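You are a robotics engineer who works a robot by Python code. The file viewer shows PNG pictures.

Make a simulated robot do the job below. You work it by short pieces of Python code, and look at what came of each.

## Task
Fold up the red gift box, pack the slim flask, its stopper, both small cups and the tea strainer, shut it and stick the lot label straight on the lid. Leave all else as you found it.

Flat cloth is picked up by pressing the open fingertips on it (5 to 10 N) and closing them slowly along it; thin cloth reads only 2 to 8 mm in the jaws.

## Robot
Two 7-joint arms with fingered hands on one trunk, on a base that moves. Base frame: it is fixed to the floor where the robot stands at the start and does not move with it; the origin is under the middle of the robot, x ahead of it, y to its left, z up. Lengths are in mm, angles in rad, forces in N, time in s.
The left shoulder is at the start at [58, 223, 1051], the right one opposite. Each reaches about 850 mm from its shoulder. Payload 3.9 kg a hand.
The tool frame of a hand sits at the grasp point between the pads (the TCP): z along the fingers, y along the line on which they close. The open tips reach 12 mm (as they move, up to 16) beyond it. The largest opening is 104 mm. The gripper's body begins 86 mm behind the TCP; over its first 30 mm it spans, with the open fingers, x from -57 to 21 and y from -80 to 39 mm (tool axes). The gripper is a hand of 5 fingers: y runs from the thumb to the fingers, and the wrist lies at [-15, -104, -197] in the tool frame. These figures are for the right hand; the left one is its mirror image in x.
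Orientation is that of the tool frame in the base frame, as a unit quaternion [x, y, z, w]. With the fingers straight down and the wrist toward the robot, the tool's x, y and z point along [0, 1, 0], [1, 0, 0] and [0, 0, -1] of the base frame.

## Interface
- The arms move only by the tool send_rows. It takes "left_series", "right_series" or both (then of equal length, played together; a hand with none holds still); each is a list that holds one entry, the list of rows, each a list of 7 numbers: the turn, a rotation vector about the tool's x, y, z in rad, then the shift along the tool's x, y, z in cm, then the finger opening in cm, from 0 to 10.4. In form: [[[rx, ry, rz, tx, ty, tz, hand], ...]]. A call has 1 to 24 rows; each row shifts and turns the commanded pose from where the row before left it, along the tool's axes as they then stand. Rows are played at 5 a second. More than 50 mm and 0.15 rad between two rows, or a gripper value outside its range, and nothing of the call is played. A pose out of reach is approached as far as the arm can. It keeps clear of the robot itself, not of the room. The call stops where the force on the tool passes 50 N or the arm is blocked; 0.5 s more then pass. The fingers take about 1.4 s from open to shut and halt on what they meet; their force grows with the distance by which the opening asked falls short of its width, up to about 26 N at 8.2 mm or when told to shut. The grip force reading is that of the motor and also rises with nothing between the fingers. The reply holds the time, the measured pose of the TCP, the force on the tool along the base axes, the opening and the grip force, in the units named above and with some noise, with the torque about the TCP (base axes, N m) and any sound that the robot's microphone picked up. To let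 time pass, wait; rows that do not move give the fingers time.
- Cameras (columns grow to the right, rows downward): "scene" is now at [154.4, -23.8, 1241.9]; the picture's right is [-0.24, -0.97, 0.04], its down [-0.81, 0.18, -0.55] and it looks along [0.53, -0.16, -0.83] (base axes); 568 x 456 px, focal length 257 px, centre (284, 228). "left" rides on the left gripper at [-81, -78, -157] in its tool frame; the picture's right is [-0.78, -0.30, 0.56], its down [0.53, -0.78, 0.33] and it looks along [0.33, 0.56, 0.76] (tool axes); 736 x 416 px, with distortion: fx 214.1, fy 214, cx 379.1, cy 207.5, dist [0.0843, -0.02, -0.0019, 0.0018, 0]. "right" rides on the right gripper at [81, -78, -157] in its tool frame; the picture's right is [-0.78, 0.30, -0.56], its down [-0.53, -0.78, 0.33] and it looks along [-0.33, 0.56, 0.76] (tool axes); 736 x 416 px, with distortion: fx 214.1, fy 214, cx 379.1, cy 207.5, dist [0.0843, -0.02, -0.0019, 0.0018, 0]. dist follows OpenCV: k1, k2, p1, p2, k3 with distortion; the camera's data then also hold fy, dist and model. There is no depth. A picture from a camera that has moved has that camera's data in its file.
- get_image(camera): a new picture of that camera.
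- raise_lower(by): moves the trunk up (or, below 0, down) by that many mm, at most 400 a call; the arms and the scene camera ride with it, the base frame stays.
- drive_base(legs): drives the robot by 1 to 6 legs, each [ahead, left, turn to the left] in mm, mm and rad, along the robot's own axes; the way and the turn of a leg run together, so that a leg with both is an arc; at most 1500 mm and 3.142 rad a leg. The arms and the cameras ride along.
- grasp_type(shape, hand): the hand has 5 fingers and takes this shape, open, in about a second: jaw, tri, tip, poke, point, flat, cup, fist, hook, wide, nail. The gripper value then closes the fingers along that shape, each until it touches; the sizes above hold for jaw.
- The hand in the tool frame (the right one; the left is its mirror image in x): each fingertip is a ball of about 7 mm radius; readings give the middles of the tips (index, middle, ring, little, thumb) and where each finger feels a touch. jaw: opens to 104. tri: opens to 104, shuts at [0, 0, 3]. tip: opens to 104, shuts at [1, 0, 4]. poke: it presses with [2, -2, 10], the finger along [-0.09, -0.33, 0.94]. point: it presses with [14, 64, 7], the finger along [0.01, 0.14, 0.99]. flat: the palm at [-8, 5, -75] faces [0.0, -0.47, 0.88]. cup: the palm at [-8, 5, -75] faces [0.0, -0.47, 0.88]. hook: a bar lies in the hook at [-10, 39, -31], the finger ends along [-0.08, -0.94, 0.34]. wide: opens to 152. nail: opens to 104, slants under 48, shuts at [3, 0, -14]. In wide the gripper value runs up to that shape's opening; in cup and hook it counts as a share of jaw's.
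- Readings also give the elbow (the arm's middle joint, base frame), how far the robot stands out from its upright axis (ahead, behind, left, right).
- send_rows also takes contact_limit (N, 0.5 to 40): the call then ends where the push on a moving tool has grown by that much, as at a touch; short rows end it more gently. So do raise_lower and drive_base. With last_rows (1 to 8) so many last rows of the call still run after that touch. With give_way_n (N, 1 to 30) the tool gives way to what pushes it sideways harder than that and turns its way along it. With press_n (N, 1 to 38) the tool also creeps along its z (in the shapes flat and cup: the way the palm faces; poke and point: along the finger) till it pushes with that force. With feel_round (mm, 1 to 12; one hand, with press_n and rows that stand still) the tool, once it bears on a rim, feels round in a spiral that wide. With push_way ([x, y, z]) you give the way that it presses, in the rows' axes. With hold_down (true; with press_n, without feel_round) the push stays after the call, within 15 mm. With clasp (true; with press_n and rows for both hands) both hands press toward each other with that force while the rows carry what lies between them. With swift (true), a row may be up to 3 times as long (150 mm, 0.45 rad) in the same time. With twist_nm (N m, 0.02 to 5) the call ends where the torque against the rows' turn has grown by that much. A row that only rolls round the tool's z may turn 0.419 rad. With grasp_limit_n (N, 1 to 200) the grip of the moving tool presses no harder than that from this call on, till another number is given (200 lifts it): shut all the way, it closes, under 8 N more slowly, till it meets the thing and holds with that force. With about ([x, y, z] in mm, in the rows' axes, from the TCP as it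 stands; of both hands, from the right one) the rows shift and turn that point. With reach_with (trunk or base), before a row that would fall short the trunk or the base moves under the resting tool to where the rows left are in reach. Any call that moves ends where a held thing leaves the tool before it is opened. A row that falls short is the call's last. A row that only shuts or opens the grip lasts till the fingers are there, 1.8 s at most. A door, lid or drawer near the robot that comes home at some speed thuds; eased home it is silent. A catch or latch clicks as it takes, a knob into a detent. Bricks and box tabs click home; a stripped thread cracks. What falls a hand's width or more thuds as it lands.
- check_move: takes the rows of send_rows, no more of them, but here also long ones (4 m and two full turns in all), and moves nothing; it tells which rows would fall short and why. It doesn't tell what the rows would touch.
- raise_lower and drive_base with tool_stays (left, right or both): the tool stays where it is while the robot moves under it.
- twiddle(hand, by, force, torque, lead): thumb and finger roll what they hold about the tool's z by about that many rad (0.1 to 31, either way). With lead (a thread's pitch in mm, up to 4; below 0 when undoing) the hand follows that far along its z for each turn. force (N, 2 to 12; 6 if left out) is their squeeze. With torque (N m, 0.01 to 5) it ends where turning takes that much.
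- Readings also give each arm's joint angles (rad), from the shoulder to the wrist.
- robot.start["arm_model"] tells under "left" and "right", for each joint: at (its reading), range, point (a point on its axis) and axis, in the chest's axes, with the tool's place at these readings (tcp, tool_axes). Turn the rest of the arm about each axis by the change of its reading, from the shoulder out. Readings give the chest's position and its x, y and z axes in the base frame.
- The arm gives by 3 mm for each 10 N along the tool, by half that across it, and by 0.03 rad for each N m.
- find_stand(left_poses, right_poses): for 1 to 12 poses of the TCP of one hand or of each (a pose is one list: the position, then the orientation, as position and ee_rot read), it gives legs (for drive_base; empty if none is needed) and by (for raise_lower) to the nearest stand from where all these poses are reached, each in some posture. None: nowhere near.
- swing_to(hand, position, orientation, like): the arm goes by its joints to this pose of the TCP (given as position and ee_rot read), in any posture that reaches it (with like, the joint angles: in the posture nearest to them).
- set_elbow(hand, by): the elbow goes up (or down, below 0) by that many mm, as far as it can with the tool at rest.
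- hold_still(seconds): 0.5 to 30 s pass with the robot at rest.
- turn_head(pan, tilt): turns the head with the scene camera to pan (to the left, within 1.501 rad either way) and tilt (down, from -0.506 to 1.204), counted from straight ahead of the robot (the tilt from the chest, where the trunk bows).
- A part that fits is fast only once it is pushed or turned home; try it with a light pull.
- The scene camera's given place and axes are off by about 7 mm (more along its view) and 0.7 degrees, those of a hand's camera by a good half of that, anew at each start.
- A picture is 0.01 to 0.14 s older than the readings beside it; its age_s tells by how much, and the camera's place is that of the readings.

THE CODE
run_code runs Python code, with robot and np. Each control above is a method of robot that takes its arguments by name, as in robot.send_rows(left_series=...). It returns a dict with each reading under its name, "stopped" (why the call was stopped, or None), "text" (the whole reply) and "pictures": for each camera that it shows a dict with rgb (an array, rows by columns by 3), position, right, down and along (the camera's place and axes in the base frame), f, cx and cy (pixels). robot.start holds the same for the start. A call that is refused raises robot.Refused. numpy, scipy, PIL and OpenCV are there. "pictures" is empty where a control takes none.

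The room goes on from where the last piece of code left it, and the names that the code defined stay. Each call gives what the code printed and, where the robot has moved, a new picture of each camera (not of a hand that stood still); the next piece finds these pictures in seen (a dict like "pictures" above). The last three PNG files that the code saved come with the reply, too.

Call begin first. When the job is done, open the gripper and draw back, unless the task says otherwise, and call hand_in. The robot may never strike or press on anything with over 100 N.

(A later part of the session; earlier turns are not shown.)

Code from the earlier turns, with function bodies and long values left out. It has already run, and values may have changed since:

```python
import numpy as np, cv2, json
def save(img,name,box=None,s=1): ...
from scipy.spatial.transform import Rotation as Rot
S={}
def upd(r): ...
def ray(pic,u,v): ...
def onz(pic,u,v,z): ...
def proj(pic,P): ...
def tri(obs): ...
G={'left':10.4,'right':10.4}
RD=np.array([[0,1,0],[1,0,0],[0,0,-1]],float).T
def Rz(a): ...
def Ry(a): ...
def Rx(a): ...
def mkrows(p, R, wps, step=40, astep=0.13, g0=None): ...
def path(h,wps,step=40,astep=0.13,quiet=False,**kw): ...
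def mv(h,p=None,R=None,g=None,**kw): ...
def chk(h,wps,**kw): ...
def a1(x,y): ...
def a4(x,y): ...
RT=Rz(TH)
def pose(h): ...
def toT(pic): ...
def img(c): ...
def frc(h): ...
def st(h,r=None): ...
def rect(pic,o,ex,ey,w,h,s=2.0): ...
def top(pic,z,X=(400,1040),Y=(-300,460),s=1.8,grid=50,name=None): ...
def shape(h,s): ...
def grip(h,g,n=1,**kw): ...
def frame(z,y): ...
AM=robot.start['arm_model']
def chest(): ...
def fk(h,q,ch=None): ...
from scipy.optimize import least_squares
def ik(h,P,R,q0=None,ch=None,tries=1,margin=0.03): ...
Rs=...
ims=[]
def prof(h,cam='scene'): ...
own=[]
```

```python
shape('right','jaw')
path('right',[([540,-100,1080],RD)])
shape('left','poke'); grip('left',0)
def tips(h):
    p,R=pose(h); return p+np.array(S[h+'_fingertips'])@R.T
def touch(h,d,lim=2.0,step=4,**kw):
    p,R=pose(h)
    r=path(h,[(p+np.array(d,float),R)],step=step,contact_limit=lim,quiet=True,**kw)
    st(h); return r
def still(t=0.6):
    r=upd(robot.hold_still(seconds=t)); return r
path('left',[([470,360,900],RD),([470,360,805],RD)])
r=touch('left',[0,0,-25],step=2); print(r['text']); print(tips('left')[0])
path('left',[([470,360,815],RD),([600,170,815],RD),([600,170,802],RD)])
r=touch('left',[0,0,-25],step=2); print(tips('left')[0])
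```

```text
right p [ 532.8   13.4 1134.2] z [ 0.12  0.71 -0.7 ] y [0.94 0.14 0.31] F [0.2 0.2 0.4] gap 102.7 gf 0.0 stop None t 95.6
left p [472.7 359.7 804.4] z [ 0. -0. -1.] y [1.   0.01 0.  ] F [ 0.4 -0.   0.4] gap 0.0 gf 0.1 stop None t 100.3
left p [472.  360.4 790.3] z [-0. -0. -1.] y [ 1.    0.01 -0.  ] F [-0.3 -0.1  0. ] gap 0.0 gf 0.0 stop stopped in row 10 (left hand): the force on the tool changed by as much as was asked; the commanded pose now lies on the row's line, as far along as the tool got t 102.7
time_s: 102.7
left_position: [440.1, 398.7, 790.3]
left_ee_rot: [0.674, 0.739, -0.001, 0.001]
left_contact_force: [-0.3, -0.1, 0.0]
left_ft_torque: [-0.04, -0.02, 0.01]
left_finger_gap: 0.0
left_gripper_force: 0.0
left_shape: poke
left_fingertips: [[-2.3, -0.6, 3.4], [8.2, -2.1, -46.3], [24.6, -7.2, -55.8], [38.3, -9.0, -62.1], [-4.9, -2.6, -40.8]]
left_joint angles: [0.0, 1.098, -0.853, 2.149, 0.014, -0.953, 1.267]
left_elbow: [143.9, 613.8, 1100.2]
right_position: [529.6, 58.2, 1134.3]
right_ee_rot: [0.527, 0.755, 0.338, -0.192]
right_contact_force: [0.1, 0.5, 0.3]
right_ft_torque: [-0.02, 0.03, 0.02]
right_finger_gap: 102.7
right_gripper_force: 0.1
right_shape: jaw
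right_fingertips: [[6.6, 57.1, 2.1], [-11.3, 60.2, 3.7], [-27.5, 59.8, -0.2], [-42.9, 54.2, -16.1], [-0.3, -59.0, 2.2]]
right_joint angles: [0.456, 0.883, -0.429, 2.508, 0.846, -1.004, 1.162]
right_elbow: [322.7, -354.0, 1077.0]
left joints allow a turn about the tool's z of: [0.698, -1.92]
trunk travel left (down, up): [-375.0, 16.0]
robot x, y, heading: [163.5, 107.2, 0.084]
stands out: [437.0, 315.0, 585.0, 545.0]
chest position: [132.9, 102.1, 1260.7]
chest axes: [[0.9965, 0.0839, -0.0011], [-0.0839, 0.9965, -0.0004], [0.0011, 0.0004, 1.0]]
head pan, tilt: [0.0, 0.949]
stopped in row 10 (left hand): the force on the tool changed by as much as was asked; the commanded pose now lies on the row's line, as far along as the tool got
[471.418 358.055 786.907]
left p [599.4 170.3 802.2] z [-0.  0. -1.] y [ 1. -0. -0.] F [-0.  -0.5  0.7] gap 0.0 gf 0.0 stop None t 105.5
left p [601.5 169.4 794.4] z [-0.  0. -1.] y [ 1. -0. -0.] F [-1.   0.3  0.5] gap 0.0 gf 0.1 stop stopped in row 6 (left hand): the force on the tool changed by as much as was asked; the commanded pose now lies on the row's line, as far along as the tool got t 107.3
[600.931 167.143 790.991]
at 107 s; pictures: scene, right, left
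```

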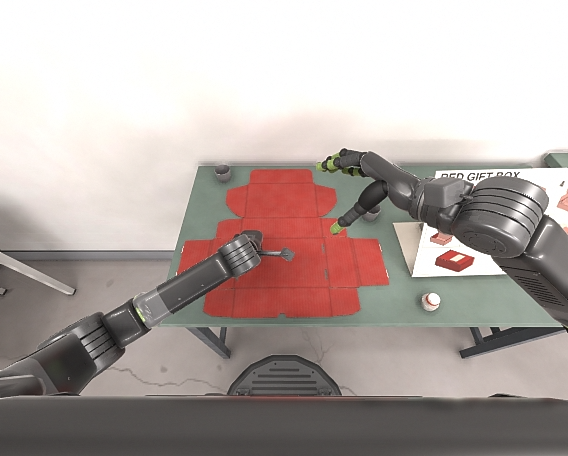

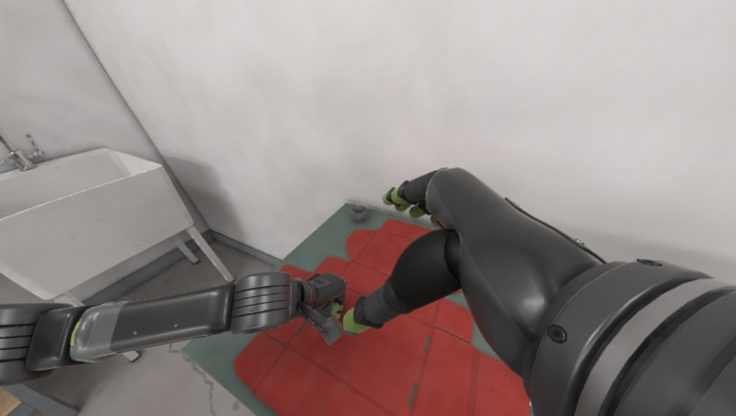

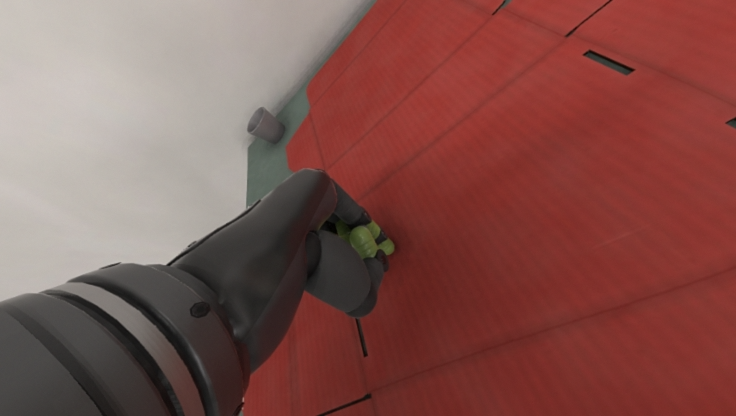

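```python
class Short(Exception): pass
def path(h,wps,step=40,astep=0.13,quiet=False,check=True,**kw):
    p,R=pose(h)
    W=[];Rl=R;g=G[h]
    for w in wps:
        R1=w[1] if len(w)>1 and w[1] is not None else Rl
        if len(w)>2 and w[2] is not None: g=w[2]
        W.append((w[0],R1,g)); Rl=R1
    rows=mkrows(p,R,W,step,astep)
    if check:
        cr=rows if len(rows)<=24 else mkrows(p,R,W,1000,1.0)
        if len(cr)<=24:
            t=robot.check_move(**{h+'_series':[cr]})['text']
            if 'every row is in reach' not in t: raise Short(t.split('\n')[0])
    for i in range(0,len(rows),24):
        r=upd(robot.send_rows(**{h+'_series':[rows[i:i+24]]},**kw))
        G[h]=rows[i:i+24][-1][6]
        for l in r['text'].split('\n'):
            if any(s in l.lower() for s in('sound','click','thud','short','touch','heard')): print('   >',l)
        if r['stopped']: break
    if not quiet: st(h)
    return r
print(chk('right',[([580,-40,1040],RD)]))
print(chk('right',[([600,0,1060],pose('right')[1]),([580,-60,980],RD)]))
```

```text
every row is in reach
right fingertips at the last pose, as now bent (base frame): [[637.0, 22.0, 1037.0], [641.0, 5.0, 1036.0], [642.0, -11.0, 1040.0], [638.0, -27.0, 1057.0], [522.0, 6.0, 1038.0]]
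every row is in reach
right fingertips at the last pose, as now bent (base frame): [[639.0, 2.0, 977.0], [643.0, -15.0, 976.0], [643.0, -31.0, 980.0], [640.0, -47.0, 997.0], [524.0, -14.0, 978.0]]
at 107 s; pictures: scene
```

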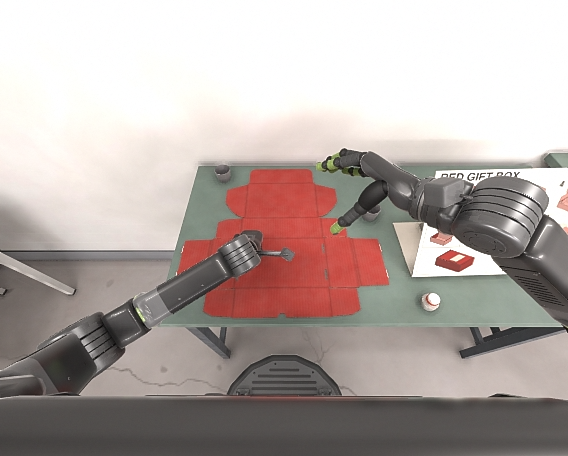

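```python
path('right',[([580,-60,980],RD)])
RL90=Rz(-70)@RD
path('left',[([600,170,815],RD),([630,150,815],RL90),([630,150,800],RL90)])
def hold(h,n=12,rows=3,**kw):
    r=upd(robot.send_rows(**{h+'_series':[[[0,0,0,0,0,0,G[h]]]*rows]},press_n=n,hold_down=True,**kw)); st(h); return r
r=hold('left',12,push_way=[0,0,1]); print(r['text'].split('\n')[-1])
shape('right','nail'); grip('right',4.6)
print(S['right_fingertips'])
Rn=Ry(-5)@RD
def at(h,finger,P,R):
    # TCP position that puts this fingertip's middle at P
    return np.array(P,float)-R@np.array(S[h+'_fingertips'][finger])
path('right',[(at('right',4,[418,50,860],Rn),Rn),(at('right',4,[418,50,797],Rn),Rn)])
print(tips('right'))
```

```text
right p [580.6 -58.8 980. ] z [-0. -0. -1.] y [ 1.    0.01 -0.  ] F [-0.1 -0.4 -0.1] gap 102.7 gf 0.1 stop None t 109.9
left p [628.6 149.6 801.1] z [-0.  0. -1.] y [ 0.34 -0.94 -0.  ] F [-0.5  0.1  0.8] gap 0.0 gf 0.0 stop None t 113.4
left p [631.  145.6 792.6] z [ 0.   -0.01 -1.  ] y [ 0.34 -0.94  0.01] F [-0.3 -1.3 12.4] gap 0.0 gf 0.0 stop None t 114.5
head pan, tilt: [0.0, 0.949]
[[1.5, 28.8, -14.3], [-9.5, -3.8, -46.8], [-24.8, -7.2, -54.2], [-37.1, -8.8, -62.2], [0.8, -31.6, -14.8]]
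   > left_touch: [[-5.3, 1.9, 11.8], -, -, -, -]
right p [452.9  47.2 782.1] z [ 0.09 -0.01 -1.  ] y [ 1.   -0.    0.09] F [-0.5 -0.1 -0.2] gap 45.7 gf 0.0 stop None t 119.8
[[480.273  48.698 798.895]
 [444.892  37.923 828.425]
 [440.815  22.667 835.571]
 [438.485  10.412 843.459]
 [420.066  48.101 794.03 ]]
at 120 s; pictures: scene, right, left
```

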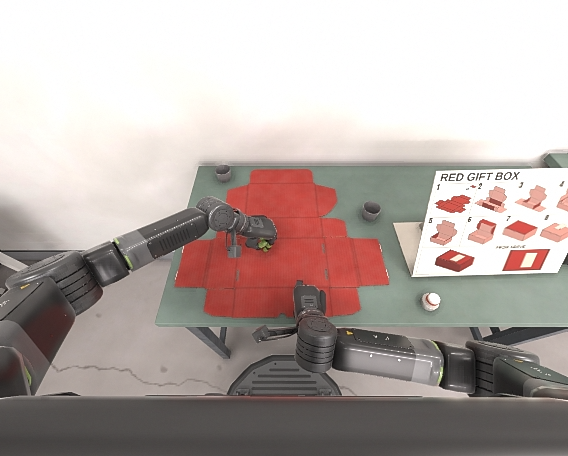

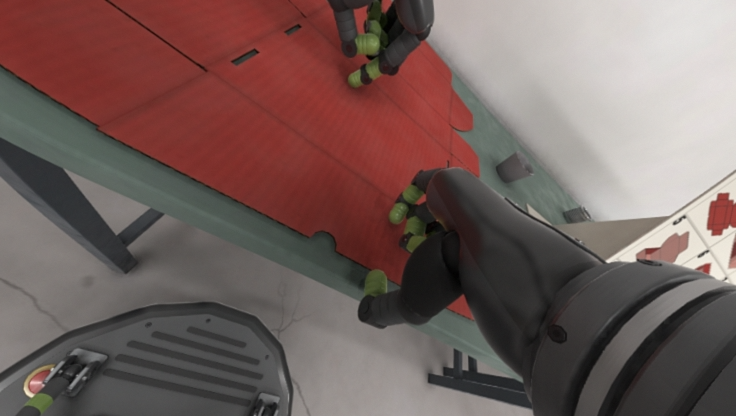

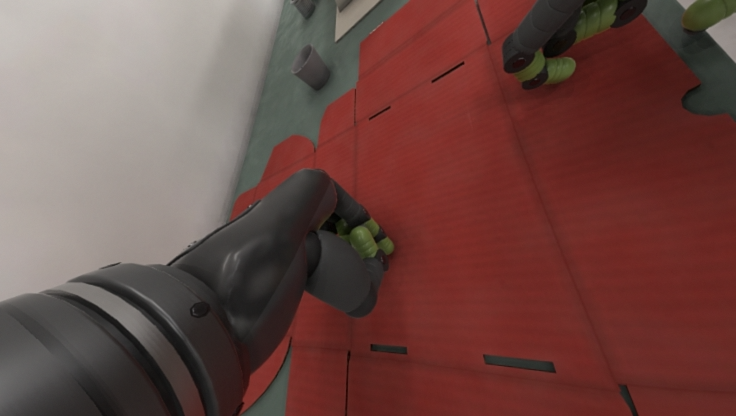

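```python
def tch(h):
    return S.get(h+'_touch')
def upd(r):
    for h in('left','right'):
        if h+'_position' in r: S.pop(h+'_touch',None)
    for k,v in r.items():
        if k not in('pictures','text'): S[k]=v
    return r
r=touch('right',[0,0,-12],lim=1.5,step=1.5); print(tips('right')[[0,4]])
p,R=pose('right')
r=path('right',[(p+[0,0,-0.7],R)],check=False)
for i in range(5):
    r=upd(robot.send_rows(right_series=[[[0,0,0]+list(R.T@np.array([1.5,0,0])/10)+[G['right']]]*2]))
    print(tips('right')[4],frc('right'),tch('right'),frc('left'))
    if frc('right')[0]<-5: break
a=img('right'); save(a['rgb'],'a.png',(300,180,480,340),5)
```

```text
> left_touch: [[-7.1, -7.3, 7.1], -, -, -, -]
right p [453.4  48.4 776.3] z [ 0.09 -0.   -1.  ] y [ 1.   -0.    0.09] F [ 1.1 -0.9 -0.4] gap 45.6 gf 0.1 stop stopped in row 7 (right hand): the force on the tool changed by as much as was asked; the commanded pose now lies on the row's line, as far along as the tool got t 121.6
[[480.804  49.937 793.06 ]
 [420.59   49.343 788.275]]
   > left_touch: [[-6.5, -8.1, 6.8], -, -, -, -]
   > right_touch: [-, -, -, -, [-2.4, -32.4, -6.0]]
right p [452.2  48.6 776.1] z [ 0.09 -0.   -1.  ] y [ 1.   -0.    0.09] F [ 0.2 -0.4  1.1] gap 45.6 gf 0.0 stop None t 122.2
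[420.956  50.115 787.975] [-0.215  1.022  1.5  ] [None, None, None, None, [-1.3, -30.2, -7.2]] [ 2.555 -3.025 12.   ]
[425.947  48.629 787.577] [-1.538 -1.577  2.3  ] [None, None, None, None, [-1.1, -27.4, -6.8]] [ 0.355 -2.94  11.7  ]
[424.827  49.758 788.098] [-4.96  -2.894  2.2  ] [None, None, None, None, [-1.1, -26.1, -6.7]] [ 1.668 -1.646 11.6  ]
[429.747  48.375 789.316] [-6.819 -1.132  2.8  ] [None, None, None, None, [-1.1, -25.8, -8.4]] [ 2.731 -0.932 12.   ]
at 126 s; pictures: scene, right, left, a.png
```

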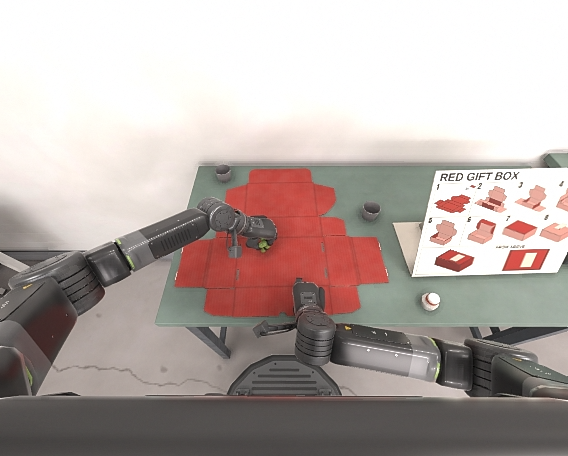

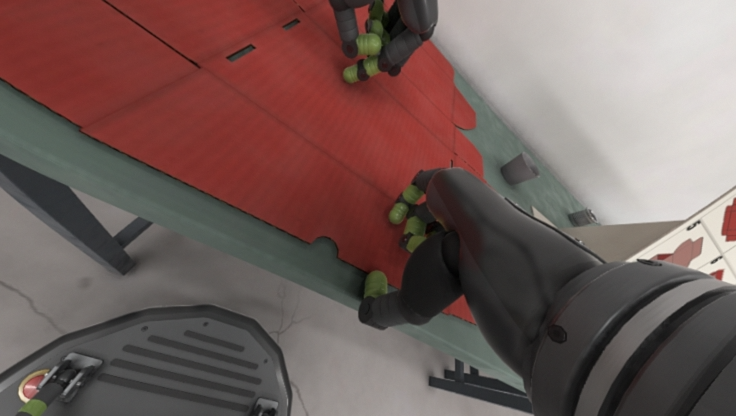

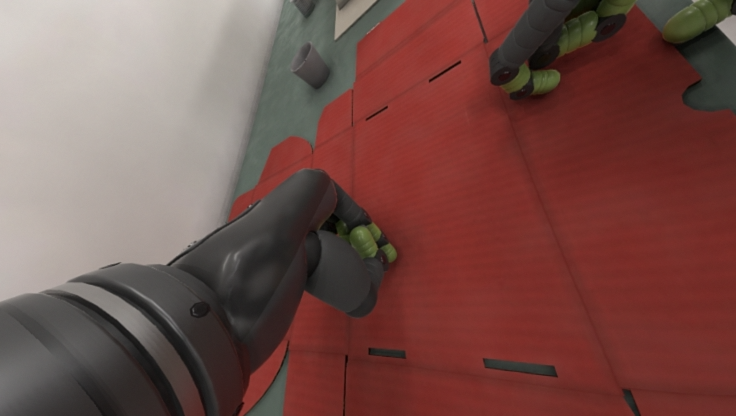

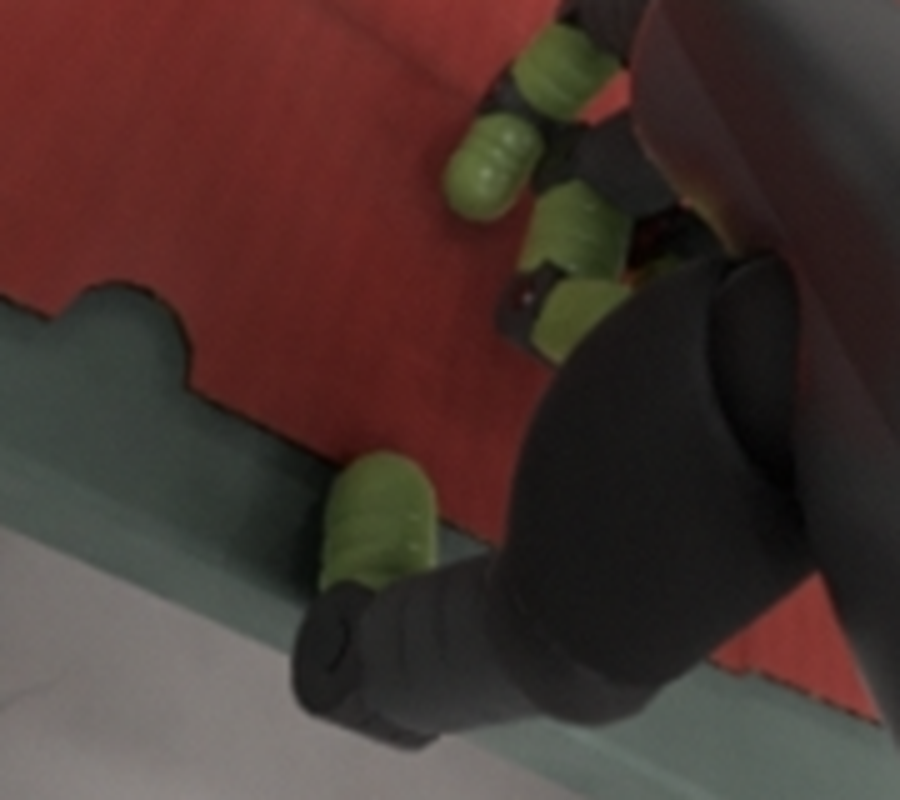

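```python
def rel(h,ds,g=None,**kw):
    # relative shifts in table axes, one row each
    p,R=pose(h)
    if g is not None: G[h]=g
    r=upd(robot.send_rows(**{h+'_series':[[[0,0,0]+list(map(float,R.T@np.array(d,float)/10))+[G[h]] for d in ds]]},**kw))
    return r
for d in ([0,0,4],[0.5,0,4],[1,0,4]):
    rel('right',[np.array(d)/2]*2); print(tips('right')[4],frc('right'),tch('right'),frc('left'))
a=img('right'); save(a['rgb'],'a.png',(300,180,480,340),4)
```

```text
[430.51   50.752 789.545] [-5.283 -1.964 -0.3  ] [None, None, None, None, [-1.8, -25.5, -6.3]] [ 2.907 -0.044 11.2  ]
[429.81   50.412 796.045] [-5.159 -1.673 -0.7  ] [None, None, None, None, [-2.2, -25.3, -6.3]] [ 2.823 -1.04  10.9  ]
[432.51   50.164 798.525] [-4.435 -0.229 -0.9  ] [None, None, None, None, [-1.3, -26.8, -6.0]] [ 3.321 -1.082 11.4  ]
at 128 s; pictures: scene, right, a.png
```

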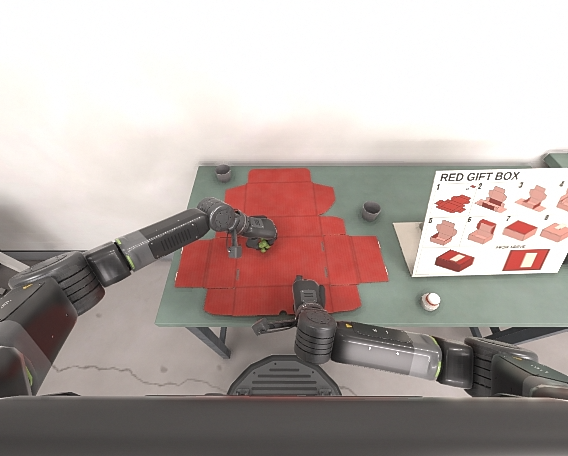

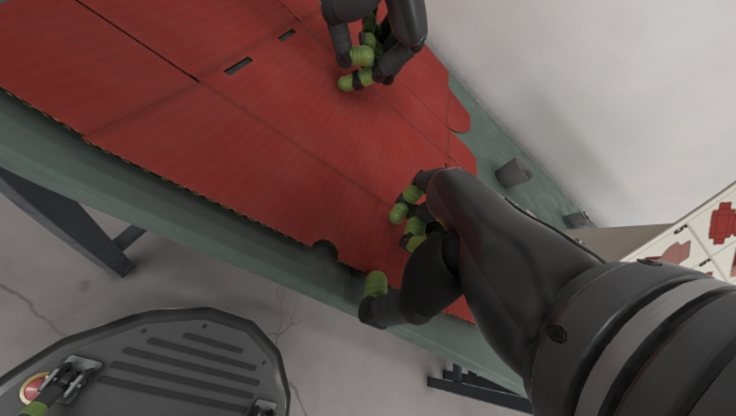

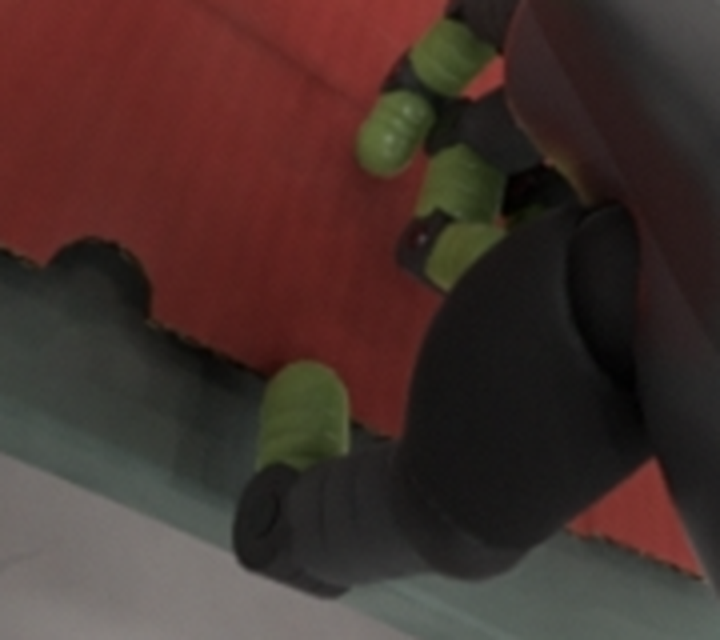

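```python
def arcd(r,a0,a1,n,dirn):
    # steps of a point at radius r about a hinge; panel points along dirn (unit, horizontal) at angle 0
    A=np.radians(np.linspace(a0,a1,n+1)); P=r*(np.outer(np.cos(A),dirn)+np.outer(np.sin(A),[0,0,1]))
    return np.diff(P,axis=0)
for a0,a1 in ((8,18),(18,28),(28,38),(38,48)):
    rel('right',arcd(81,a0,a1,3,[-1,0,0])); print(a1,tips('right')[4],frc('right'),tch('right'),frc('left'))
```

```text
18 [436.466  47.802 813.178] [-0.1    0.008 -0.4  ] None [ 1.419 -1.023 11.3  ]
28 [442.173  48.866 824.879] [-0.848 -0.531  0.3  ] None [ 2.166 -1.688 12.3  ]
38 [451.333  50.364 838.478] [0.233 0.382 0.2  ] None [ 2.108 -1.181 11.1  ]
48 [459.895  48.158 848.823] [ 0.307  0.074 -0.4  ] None [ 3.213 -1.174 11.7  ]
at 132 s; pictures: scene, right
```

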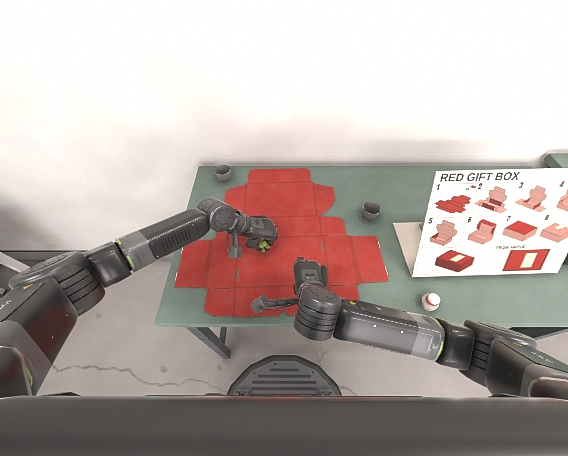

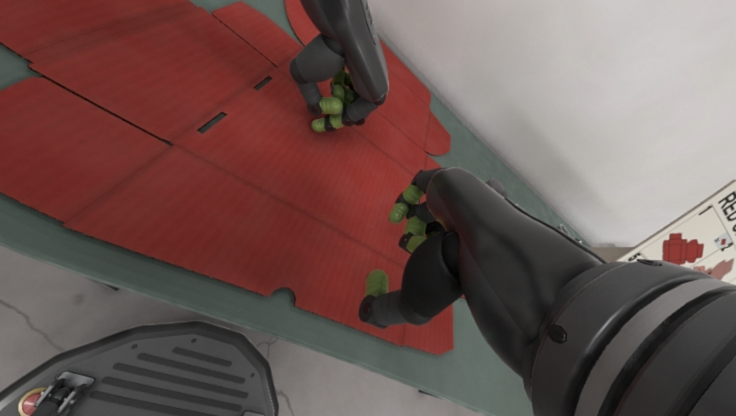

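```python
path('right',[([500,-60,900],RD)])
path('left',[([631,146,815],RL90),([560,96,815],RL90),([560,96,798],RL90)])
hold('left',8,push_way=[0,0,1])
p,R=pose('left')
rows=[[0,0,0]+list(map(float,R.T@np.array([-5,0,0])/10))+[0]]*11
r=upd(robot.send_rows(left_series=[rows],press_n=8,push_way=[0,0,1])); st('left')
p,R=pose('left'); path('left',[(p+[0,0,25],R)])
a=img('right'); top(a,783,X=(350,750),Y=(-230,420),s=2,name='a.png');
```

```text
> left_touch: [[-6.8, -8.6, 6.5], -, -, -, -]
right p [498.2 -59.4 899.4] z [ 0.01  0.   -1.  ] y [ 1.   -0.    0.01] F [ 0.2 -0.3  0.6] gap 45.7 gf 0.0 stop None t 133.5
   > left_touch: [[-5.6, 1.9, 10.0], -, -, -, -]
left p [559.   94.3 793.3] z [-0.  0. -1.] y [ 0.34 -0.94 -0.  ] F [ 0.1 -0.6  7.7] gap 0.0 gf 0.0 stop None t 135.1
left p [558.5  94.7 793.4] z [-0.  0. -1.] y [ 0.34 -0.94 -0.  ] F [0.2 1.3 9. ] gap 0.0 gf 0.1 stop None t 135.9
left p [504.4  95.6 793.7] z [-0.  0. -1.] y [ 0.34 -0.94 -0.  ] F [ 2.7 -0.7  6.2] gap 0.0 gf 0.1 stop None t 138.6
left p [505.  97. 815.] z [-0.01  0.01 -1.  ] y [ 0.34 -0.94 -0.01] F [-0.4  0.2 -0.9] gap 0.0 gf 0.1 stop None t 139.9
at 140 s; pictures: scene, right, left, a.png
```

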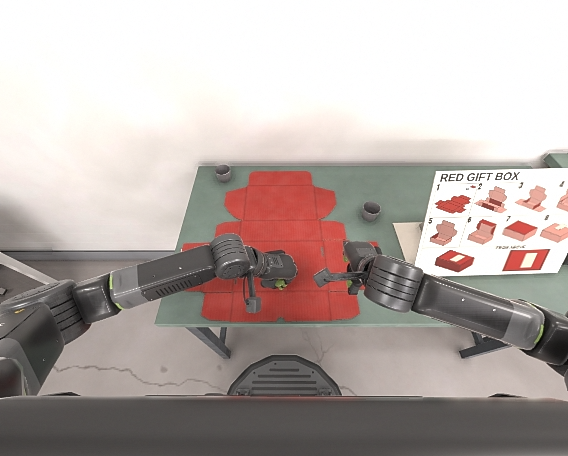

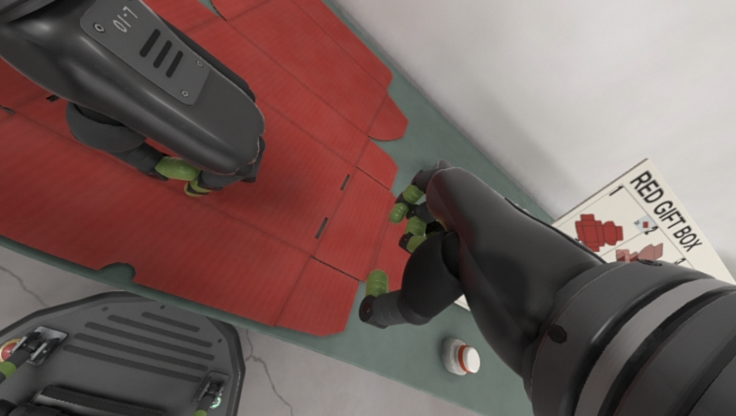

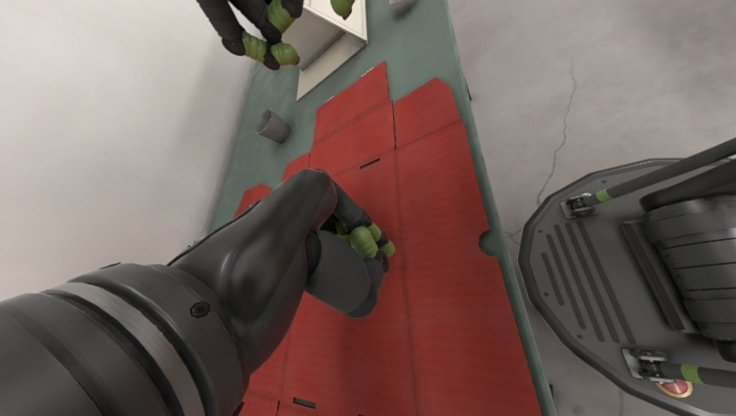

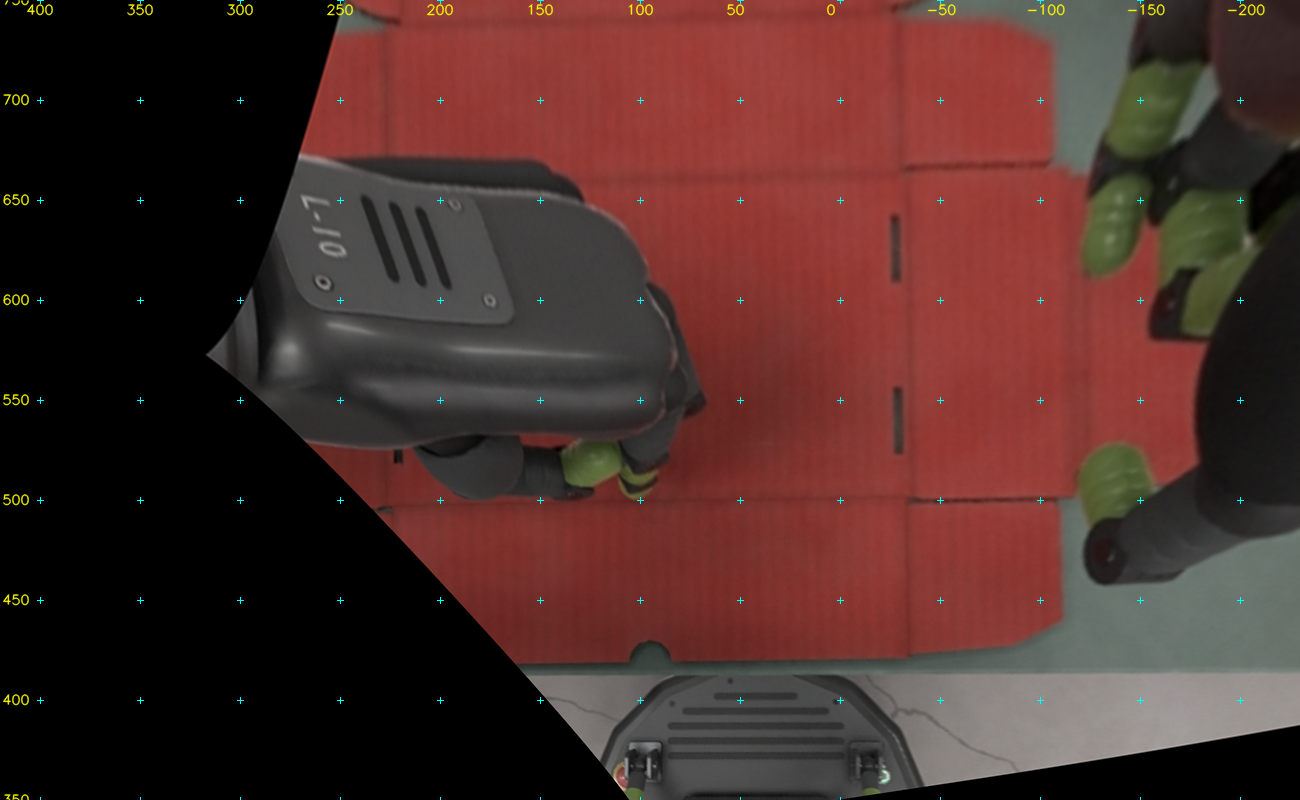

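```python
def ori(yaw,tilt=0,roll=0):
    # fingers down, tool y along yaw; tilt: z leans toward tool y; roll: about the horizontal yaw direction
    return Rz(yaw)@Rx(roll)@Ry(-tilt)@RD
RLp=ori(-60,35)
path('left',[(at('left',0,[560,96,815],RLp),RLp),(at('left',0,[560,96,795],RLp),RLp)])
def dn(h): return list(map(float,pose(h)[1].T@np.array([0,0,-1.])))
hold('left',6,push_way=dn('left')); print(tch('left'),S['left_fingertips'][0])
rel('left',[[-4,0,0]]*11,press_n=6,push_way=dn('left')); st('left');print(tch('left'),S['left_fingertips'][0])
p,R=pose('left'); path('left',[(p+[0,0,25],R)])
a=img('right'); top(a,783,X=(350,750),Y=(-230,420),s=1.4,name='a.png');
```

```text
left p [561.2  98.3 798.2] z [ 0.29 -0.5  -0.82] y [ 0.4  -0.71  0.58] F [ 1.  -0.6 -1. ] gap 0.0 gf 0.1 stop None t 141.5
left p [559.6  97.7 792.1] z [ 0.29 -0.5  -0.82] y [ 0.4  -0.71  0.58] F [0.1 0.5 3.3] gap 0.0 gf 0.0 stop None t 142.7
[[-3.5, -4.9, 7.1], None, None, None, None] [-2.7, -1.7, 1.8]
left p [519.4  97.3 788.5] z [ 0.29 -0.5  -0.81] y [ 0.4  -0.71  0.58] F [2.9 0.2 6.9] gap 0.0 gf 0.1 stop None t 145.4
[[-2.0, 2.3, 9.6], None, None, None, None] [-2.3, 3.9, 3.8]
left p [517.3  97.4 809.5] z [ 0.29 -0.5  -0.82] y [ 0.41 -0.71  0.57] F [ 1.2 -0.5  0.2] gap 0.0 gf 0.1 stop None t 146.2
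at 146 s; pictures: scene, left, a.png
```

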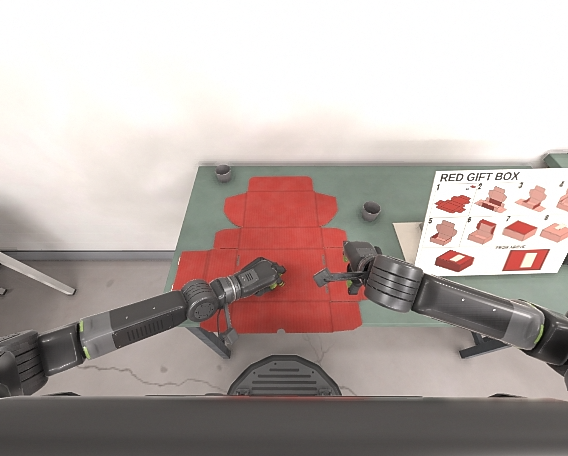

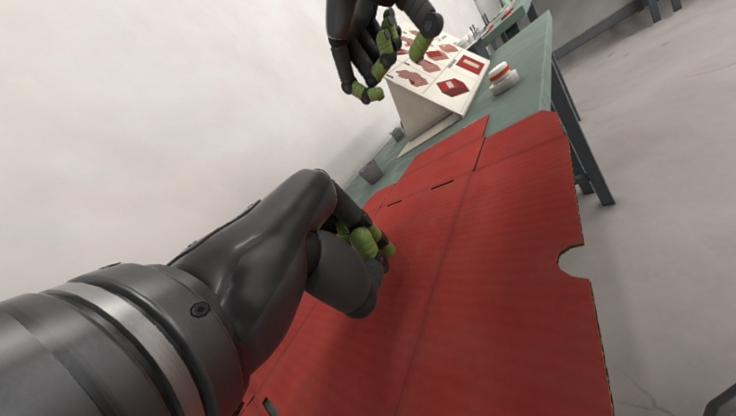

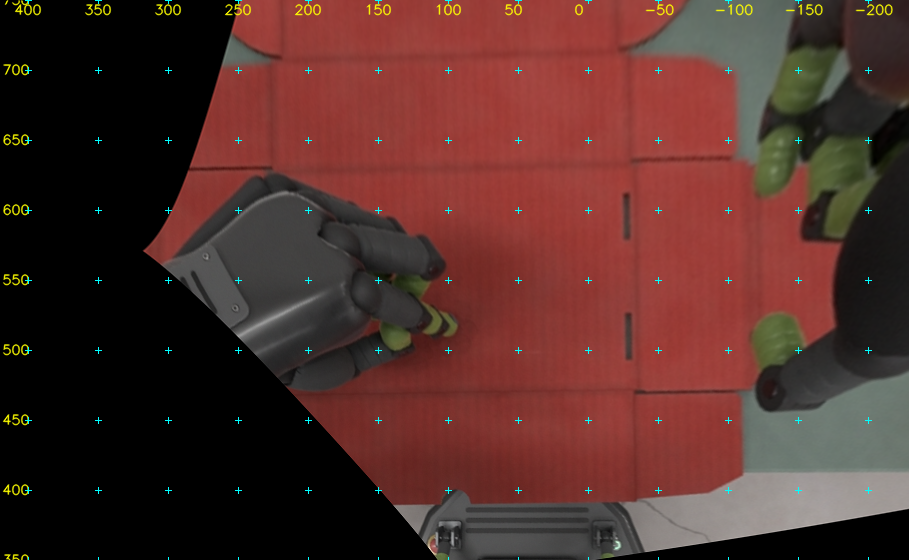

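```python
RH=ori(-85,20)
path('left',[(at('left',0,[600,150,820],RH),RH),(at('left',0,[600,150,794],RH),RH)])
hold('left',12,push_way=dn('left'))
Rn=ori(0,25)
def wallpt(h0,dirn,th,r,off=10.5):
    t=np.radians(th); d=np.array(dirn,float); up=np.array([0,0,1.])
    e=d*np.cos(t)+up*np.sin(t); n=-d*np.sin(t)+up*np.cos(t)
    return np.array(h0,float)+r*e-off*n
HF=[470.5,50,783]
path('right',[(at('right',4,[370,50,850],Rn),Rn),(at('right',4,[372,50,768],Rn),Rn)])
path('right',[(at('right',4,[396,50,768],Rn),Rn)],step=6,contact_limit=4)
print(tips('right')[[0,4]])
```

```text
left p [602.8 146.4 795.4] z [ 0.03 -0.34 -0.94] y [ 0.08 -0.93  0.35] F [-0.2  0.3  0.1] gap 0.0 gf 0.0 stop None t 147.9
left p [602.9 144.5 791.6] z [ 0.02 -0.35 -0.93] y [ 0.08 -0.93  0.35] F [-2.3  0.6 15.7] gap 0.0 gf 0.0 stop None t 149.1
Traceback (most recent call last):
  File "code29", line 11, in <module>
    path('right',[(at('right',4,[370,50,850],Rn),Rn),(at('right',4,[372,50,768],Rn),Rn)])
    ~~~~^^^^^^^^^^^^^^^^^^^^^^^^^^^^^^^^^^^^^^^^^^^^^^^^^^^^^^^^^^^^^^^^^^^^^^^^^^^^^^^^^
  File "code22", line 16, in path
    if 'every row is in reach' not in t: raise Short(t.split('\n')[0])
                                         ^^^^^^^^^^^^^^^^^^^^^^^^^^^^^
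Short: right hand would fall short: row 4, 5, 6, 7 (row 4: the arm would meet the robot's body; short by 10.0 mm and 0.035 rad; another posture of the arm reaches the last pose; with reach_with the robot looks for a place from which the rows are in reach)
at 149 s; pictures: scene, left
```

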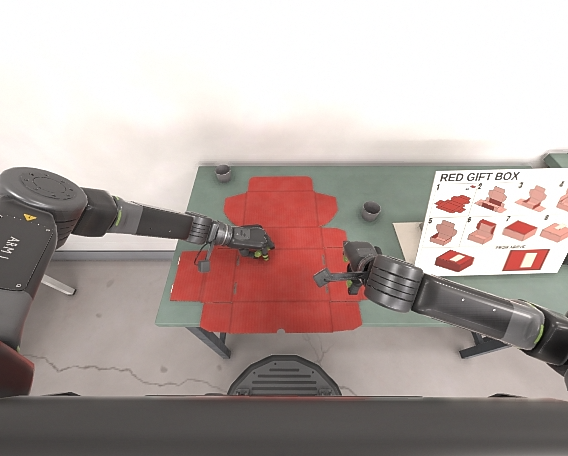

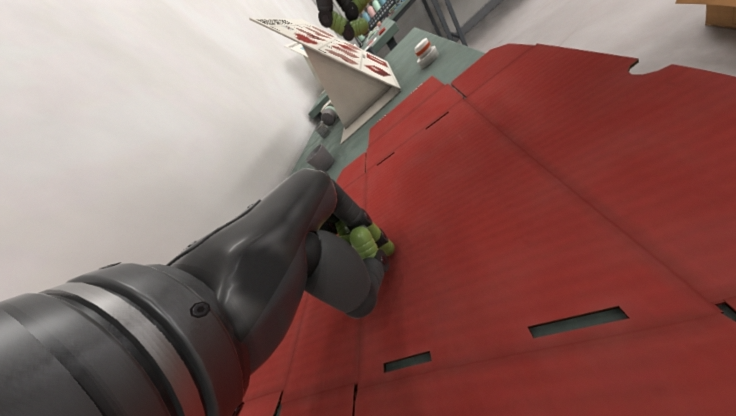

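```python
p,R=pose('left'); path('left',[(p+[0,0,40],R)])
r=upd(robot.drive_base(legs=[[-110,0,0]])); print(S['robot x, y, heading'])
path('left',[(at('left',0,[600,150,830],RH),RH)])
path('left',[(at('left',0,[600,150,794],RH),RH)])
hold('left',12,push_way=dn('left'))
path('right',[(at('right',4,[370,50,850],Rn),Rn),(at('right',4,[372,50,768],Rn),Rn)])
path('right',[(at('right',4,[396,50,768],Rn),Rn)],step=6,contact_limit=4)
print(tips('right')[[0,4]])
```

```text
left p [602.1 146.1 823.6] z [ 0.03 -0.35 -0.94] y [ 0.09 -0.93  0.35] F [-0.7 -0.3 -0.7] gap 0.0 gf 0.0 stop None t 149.8
[53.7, 94.5, 0.089]
left p [600.5 151.1 833.7] z [ 0.03 -0.34 -0.94] y [ 0.08 -0.94  0.34] F [-0.3 -0.7  0.5] gap 0.0 gf 0.1 stop None t 153.6
left p [602.  152.3 793.7] z [ 0.03 -0.34 -0.94] y [ 0.09 -0.94  0.34] F [-0.3 -0.2 -1.6] gap 0.0 gf 0.1 stop None t 154.3
left p [603.3 152.8 792. ] z [ 0.03 -0.34 -0.94] y [ 0.09 -0.93  0.35] F [-1.9  1.9 13.6] gap 0.0 gf 0.1 stop None t 155.5
   > left_touch: [[-5.2, 3.6, 10.6], -, -, -, -]
right p [405.9  50.2 766.4] z [ 0.42 -0.   -0.91] y [0.91 0.   0.42] F [0.3 0.3 0. ] gap 45.7 gf 0.2 stop None t 157.2
   > left_touch: [[-5.5, 4.1, 10.7], -, -, -, -]
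right p [429.4  48.2 768.8] z [ 0.42 -0.   -0.91] y [ 0.91 -0.01  0.42] F [-1.4  0.  -1.2] gap 45.7 gf 0.0 stop None t 158.8
[[449.426  49.629 793.933]
 [395.435  49.442 769.635]]
at 159 s; pictures: scene, right, left
```

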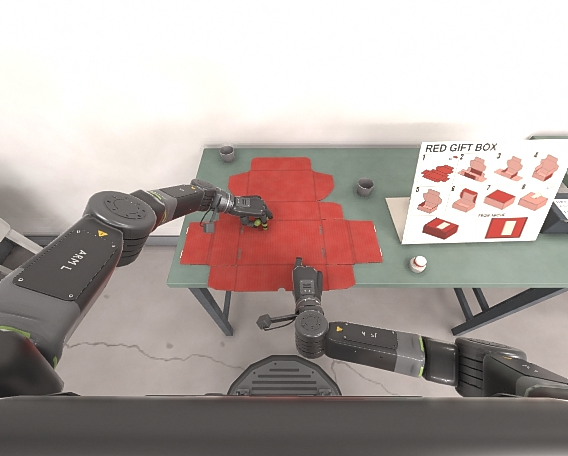

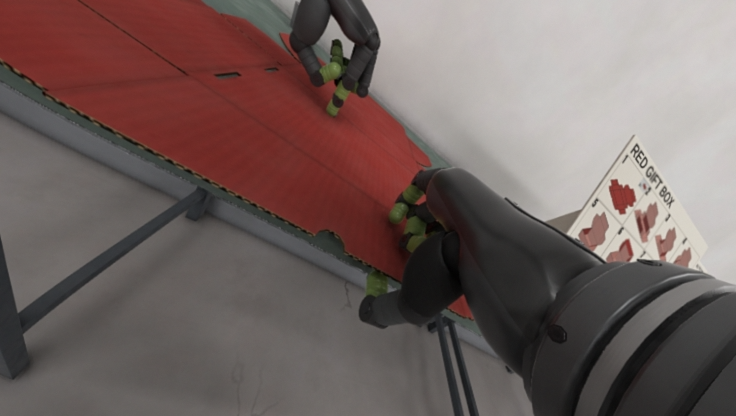

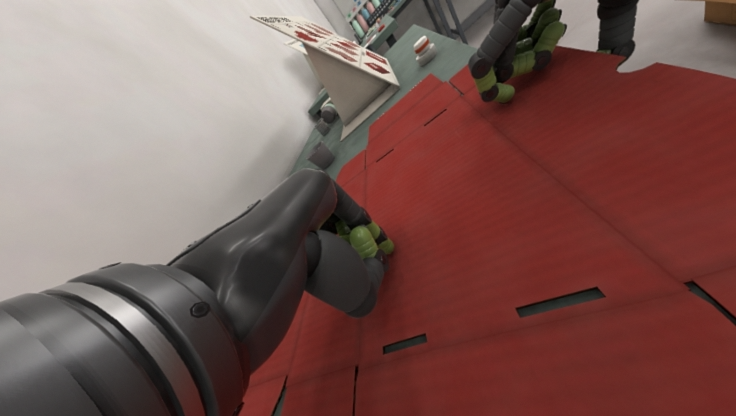

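```python
def sweep(h,finger,h0,dirn,ths,rf,Rf,off=10.5,fmax=12,sub=3,last=None):
    th0=ths[0]
    for th in ths[1:]:
        wps=[(at(h,finger,wallpt(h0,dirn,t,rf(t),off),Rf(t)),Rf(t)) for t in np.linspace(th0,th,sub+1)[1:]]
        p,R=pose(h)
        rows=mkrows(p,R,[(a,b,G[h]) for a,b in wps]); rows+= [[0,0,0,0,0,0,G[h]]]*2
        r=upd(robot.send_rows(**{h+'_series':[rows]}))
        o='left' if h=='right' else 'right'
        print(th,tips(h)[finger].round(1),'F',frc(h).round(1),'tch',tch(h),'other',frc(o).round(1),r['stopped'] or '',S.get('sound',''))
        th0=th
        if r['stopped'] or np.linalg.norm(frc(h))>fmax: break
    return r
r=sweep('right',4,HF,[-1,0,0],[0,10,20,35,50,70,90],lambda t:73-6*t/90,lambda t:Rn)
```

```text
10 [397.1  49.3 781.8] F [-1.2 -1.3 -1.9] tch [None, None, None, None, [0.6, -27.1, -20.1]] other [-2.4  2.1 12.5]  
20 [398.9  49.5 798.5] F [-2.1 -1.1 -1.9] tch [None, None, None, None, [0.9, -27.4, -19.6]] other [-1.2  2.5 11.3]  
35 [406.9  50.7 816. ] F [-2.7 -0.8 -2.4] tch [None, None, None, None, [0.9, -26.7, -18.6]] other [-1.3  3.2 12.9]  
50 [417.1  51.5 829.4] F [-4.1 -0.8 -2.6] tch [None, None, None, None, [1.3, -26.2, -19.3]] other [ 3.1  0.7 12.5]  
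70 [434.3  48.1 840.8] F [-9.3 -2.7 -1.9] tch [None, None, None, None, [-3.7, -40.5, -39.0]] other [ 5.8  1.5 12.8]  
90 [460.   51.2 852. ] F [-7.9 -2.  -0.8] tch [None, None, None, None, [1.9, -25.1, -15.3]] other [ 8.3 -1.2 11.1]
at 167 s; pictures: scene, right, left
```

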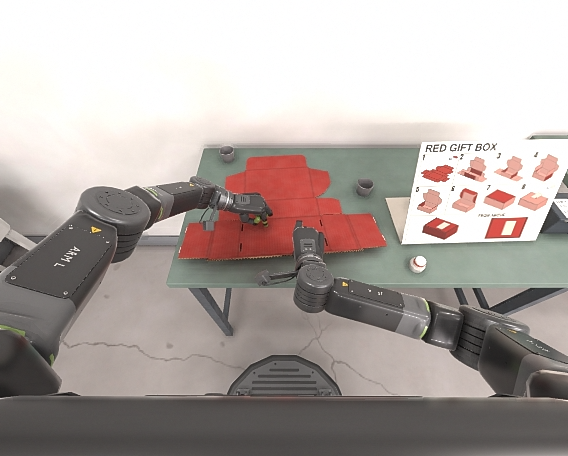

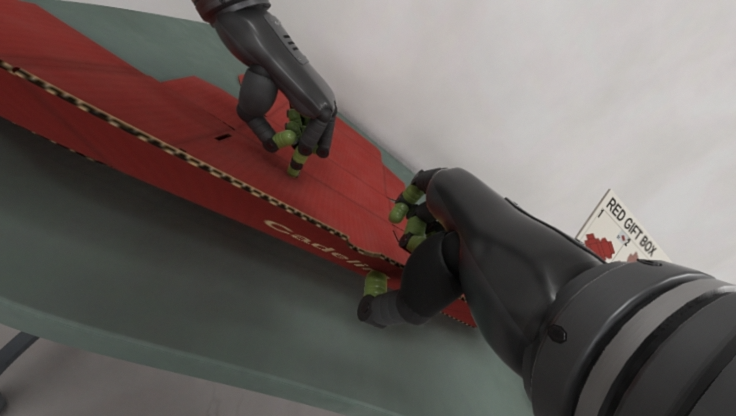

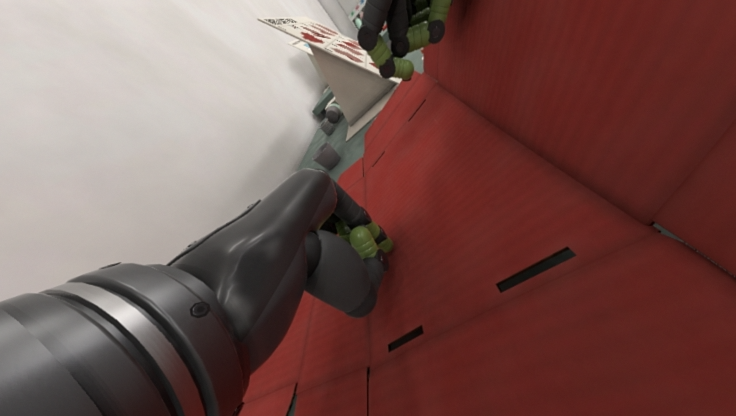

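```python
p,R=pose('right')
for d in ([-10,0,-1],[-10,0,-3],[-10,0,-4],[-10,0,-5]):
    rel('right',[np.array(d)/2]*2+[[0,0,0]]*2); print(tips('right')[4].round(1),frc('right').round(1),tch('right'),frc('left').round(1))
```

```text
[454.1  52.8 850.7] [-2.2 -0.1 -2.3] [None, None, None, None, [1.0, -25.2, -16.6]] [ 4.8 -1.  13.7]
[445.2  50.1 848.2] [-1.4  0.9 -2.6] [None, None, None, None, [1.0, -24.7, -17.1]] [ 2.1 -1.  13.1]
[433.7  48.8 844.6] [-0.5  0.1 -2.8] [None, None, None, None, [0.8, -24.5, -17.4]] [ 1.  -1.9 10.7]
[423.6  50.2 838.2] [-1.1 -1.3 -2.4] [None, None, None, None, [0.7, -24.7, -17.6]] [ 0.6  2.4 12.8]
at 171 s; pictures: scene, right, left
```

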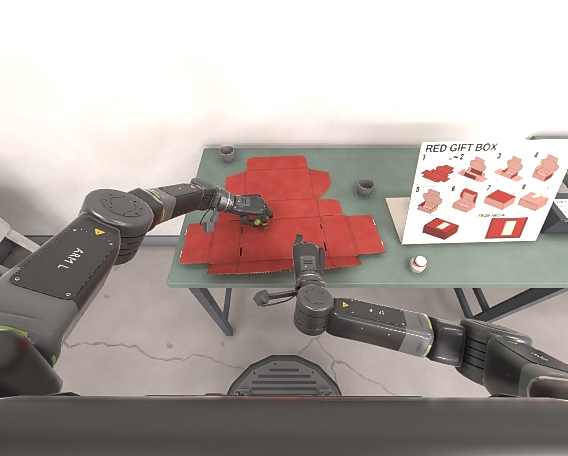

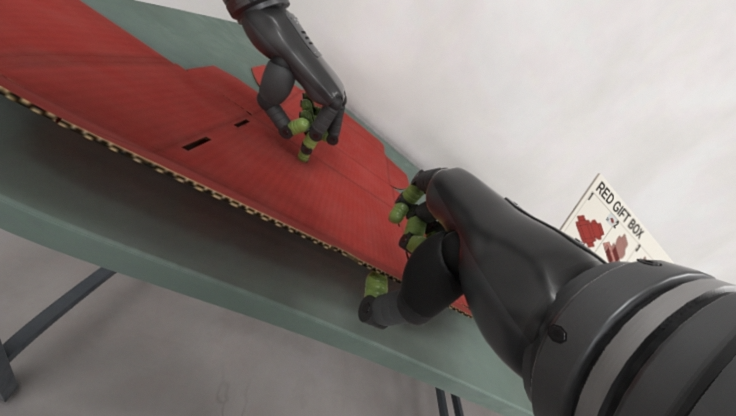

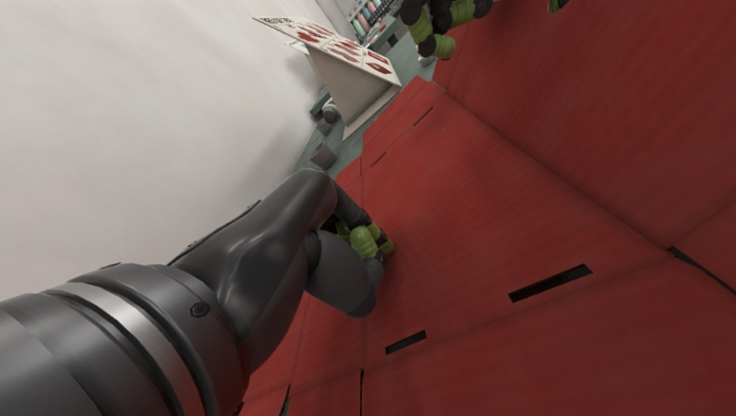

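```python
for d in ([-6,0,-8],[-5,0,-9],[-4,0,-10],[-3,0,-10],[-2,0,-10]):
    rel('right',[np.array(d)/2]*2+[[0,0,0]]*2); print(tips('right')[4].round(1),frc('right').round(1),tch('right'),frc('left').round(1))
    if tch('right') is None: break
```

```text
[417.8  50.5 830.3] [-0.4 -0.2 -2.4] [None, None, None, None, [1.0, -25.3, -17.3]] [-1.5  3.5 11. ]
[412.9  48.9 823.4] [ 0.5 -0.1 -1.6] [None, None, None, None, [1.9, -24.9, -17.9]] [-0.5  4.  10.5]
[408.1  49.7 813.1] [-0.1 -0.6 -0.2] [None, None, None, None, [0.7, -24.5, -19.2]] [-0.4  2.8 11.5]
[405.   50.3 802.9] [-0.4  0.8 -0.2] None [-0.4  2.7 11.7]
at 175 s; pictures: scene, right, left
```

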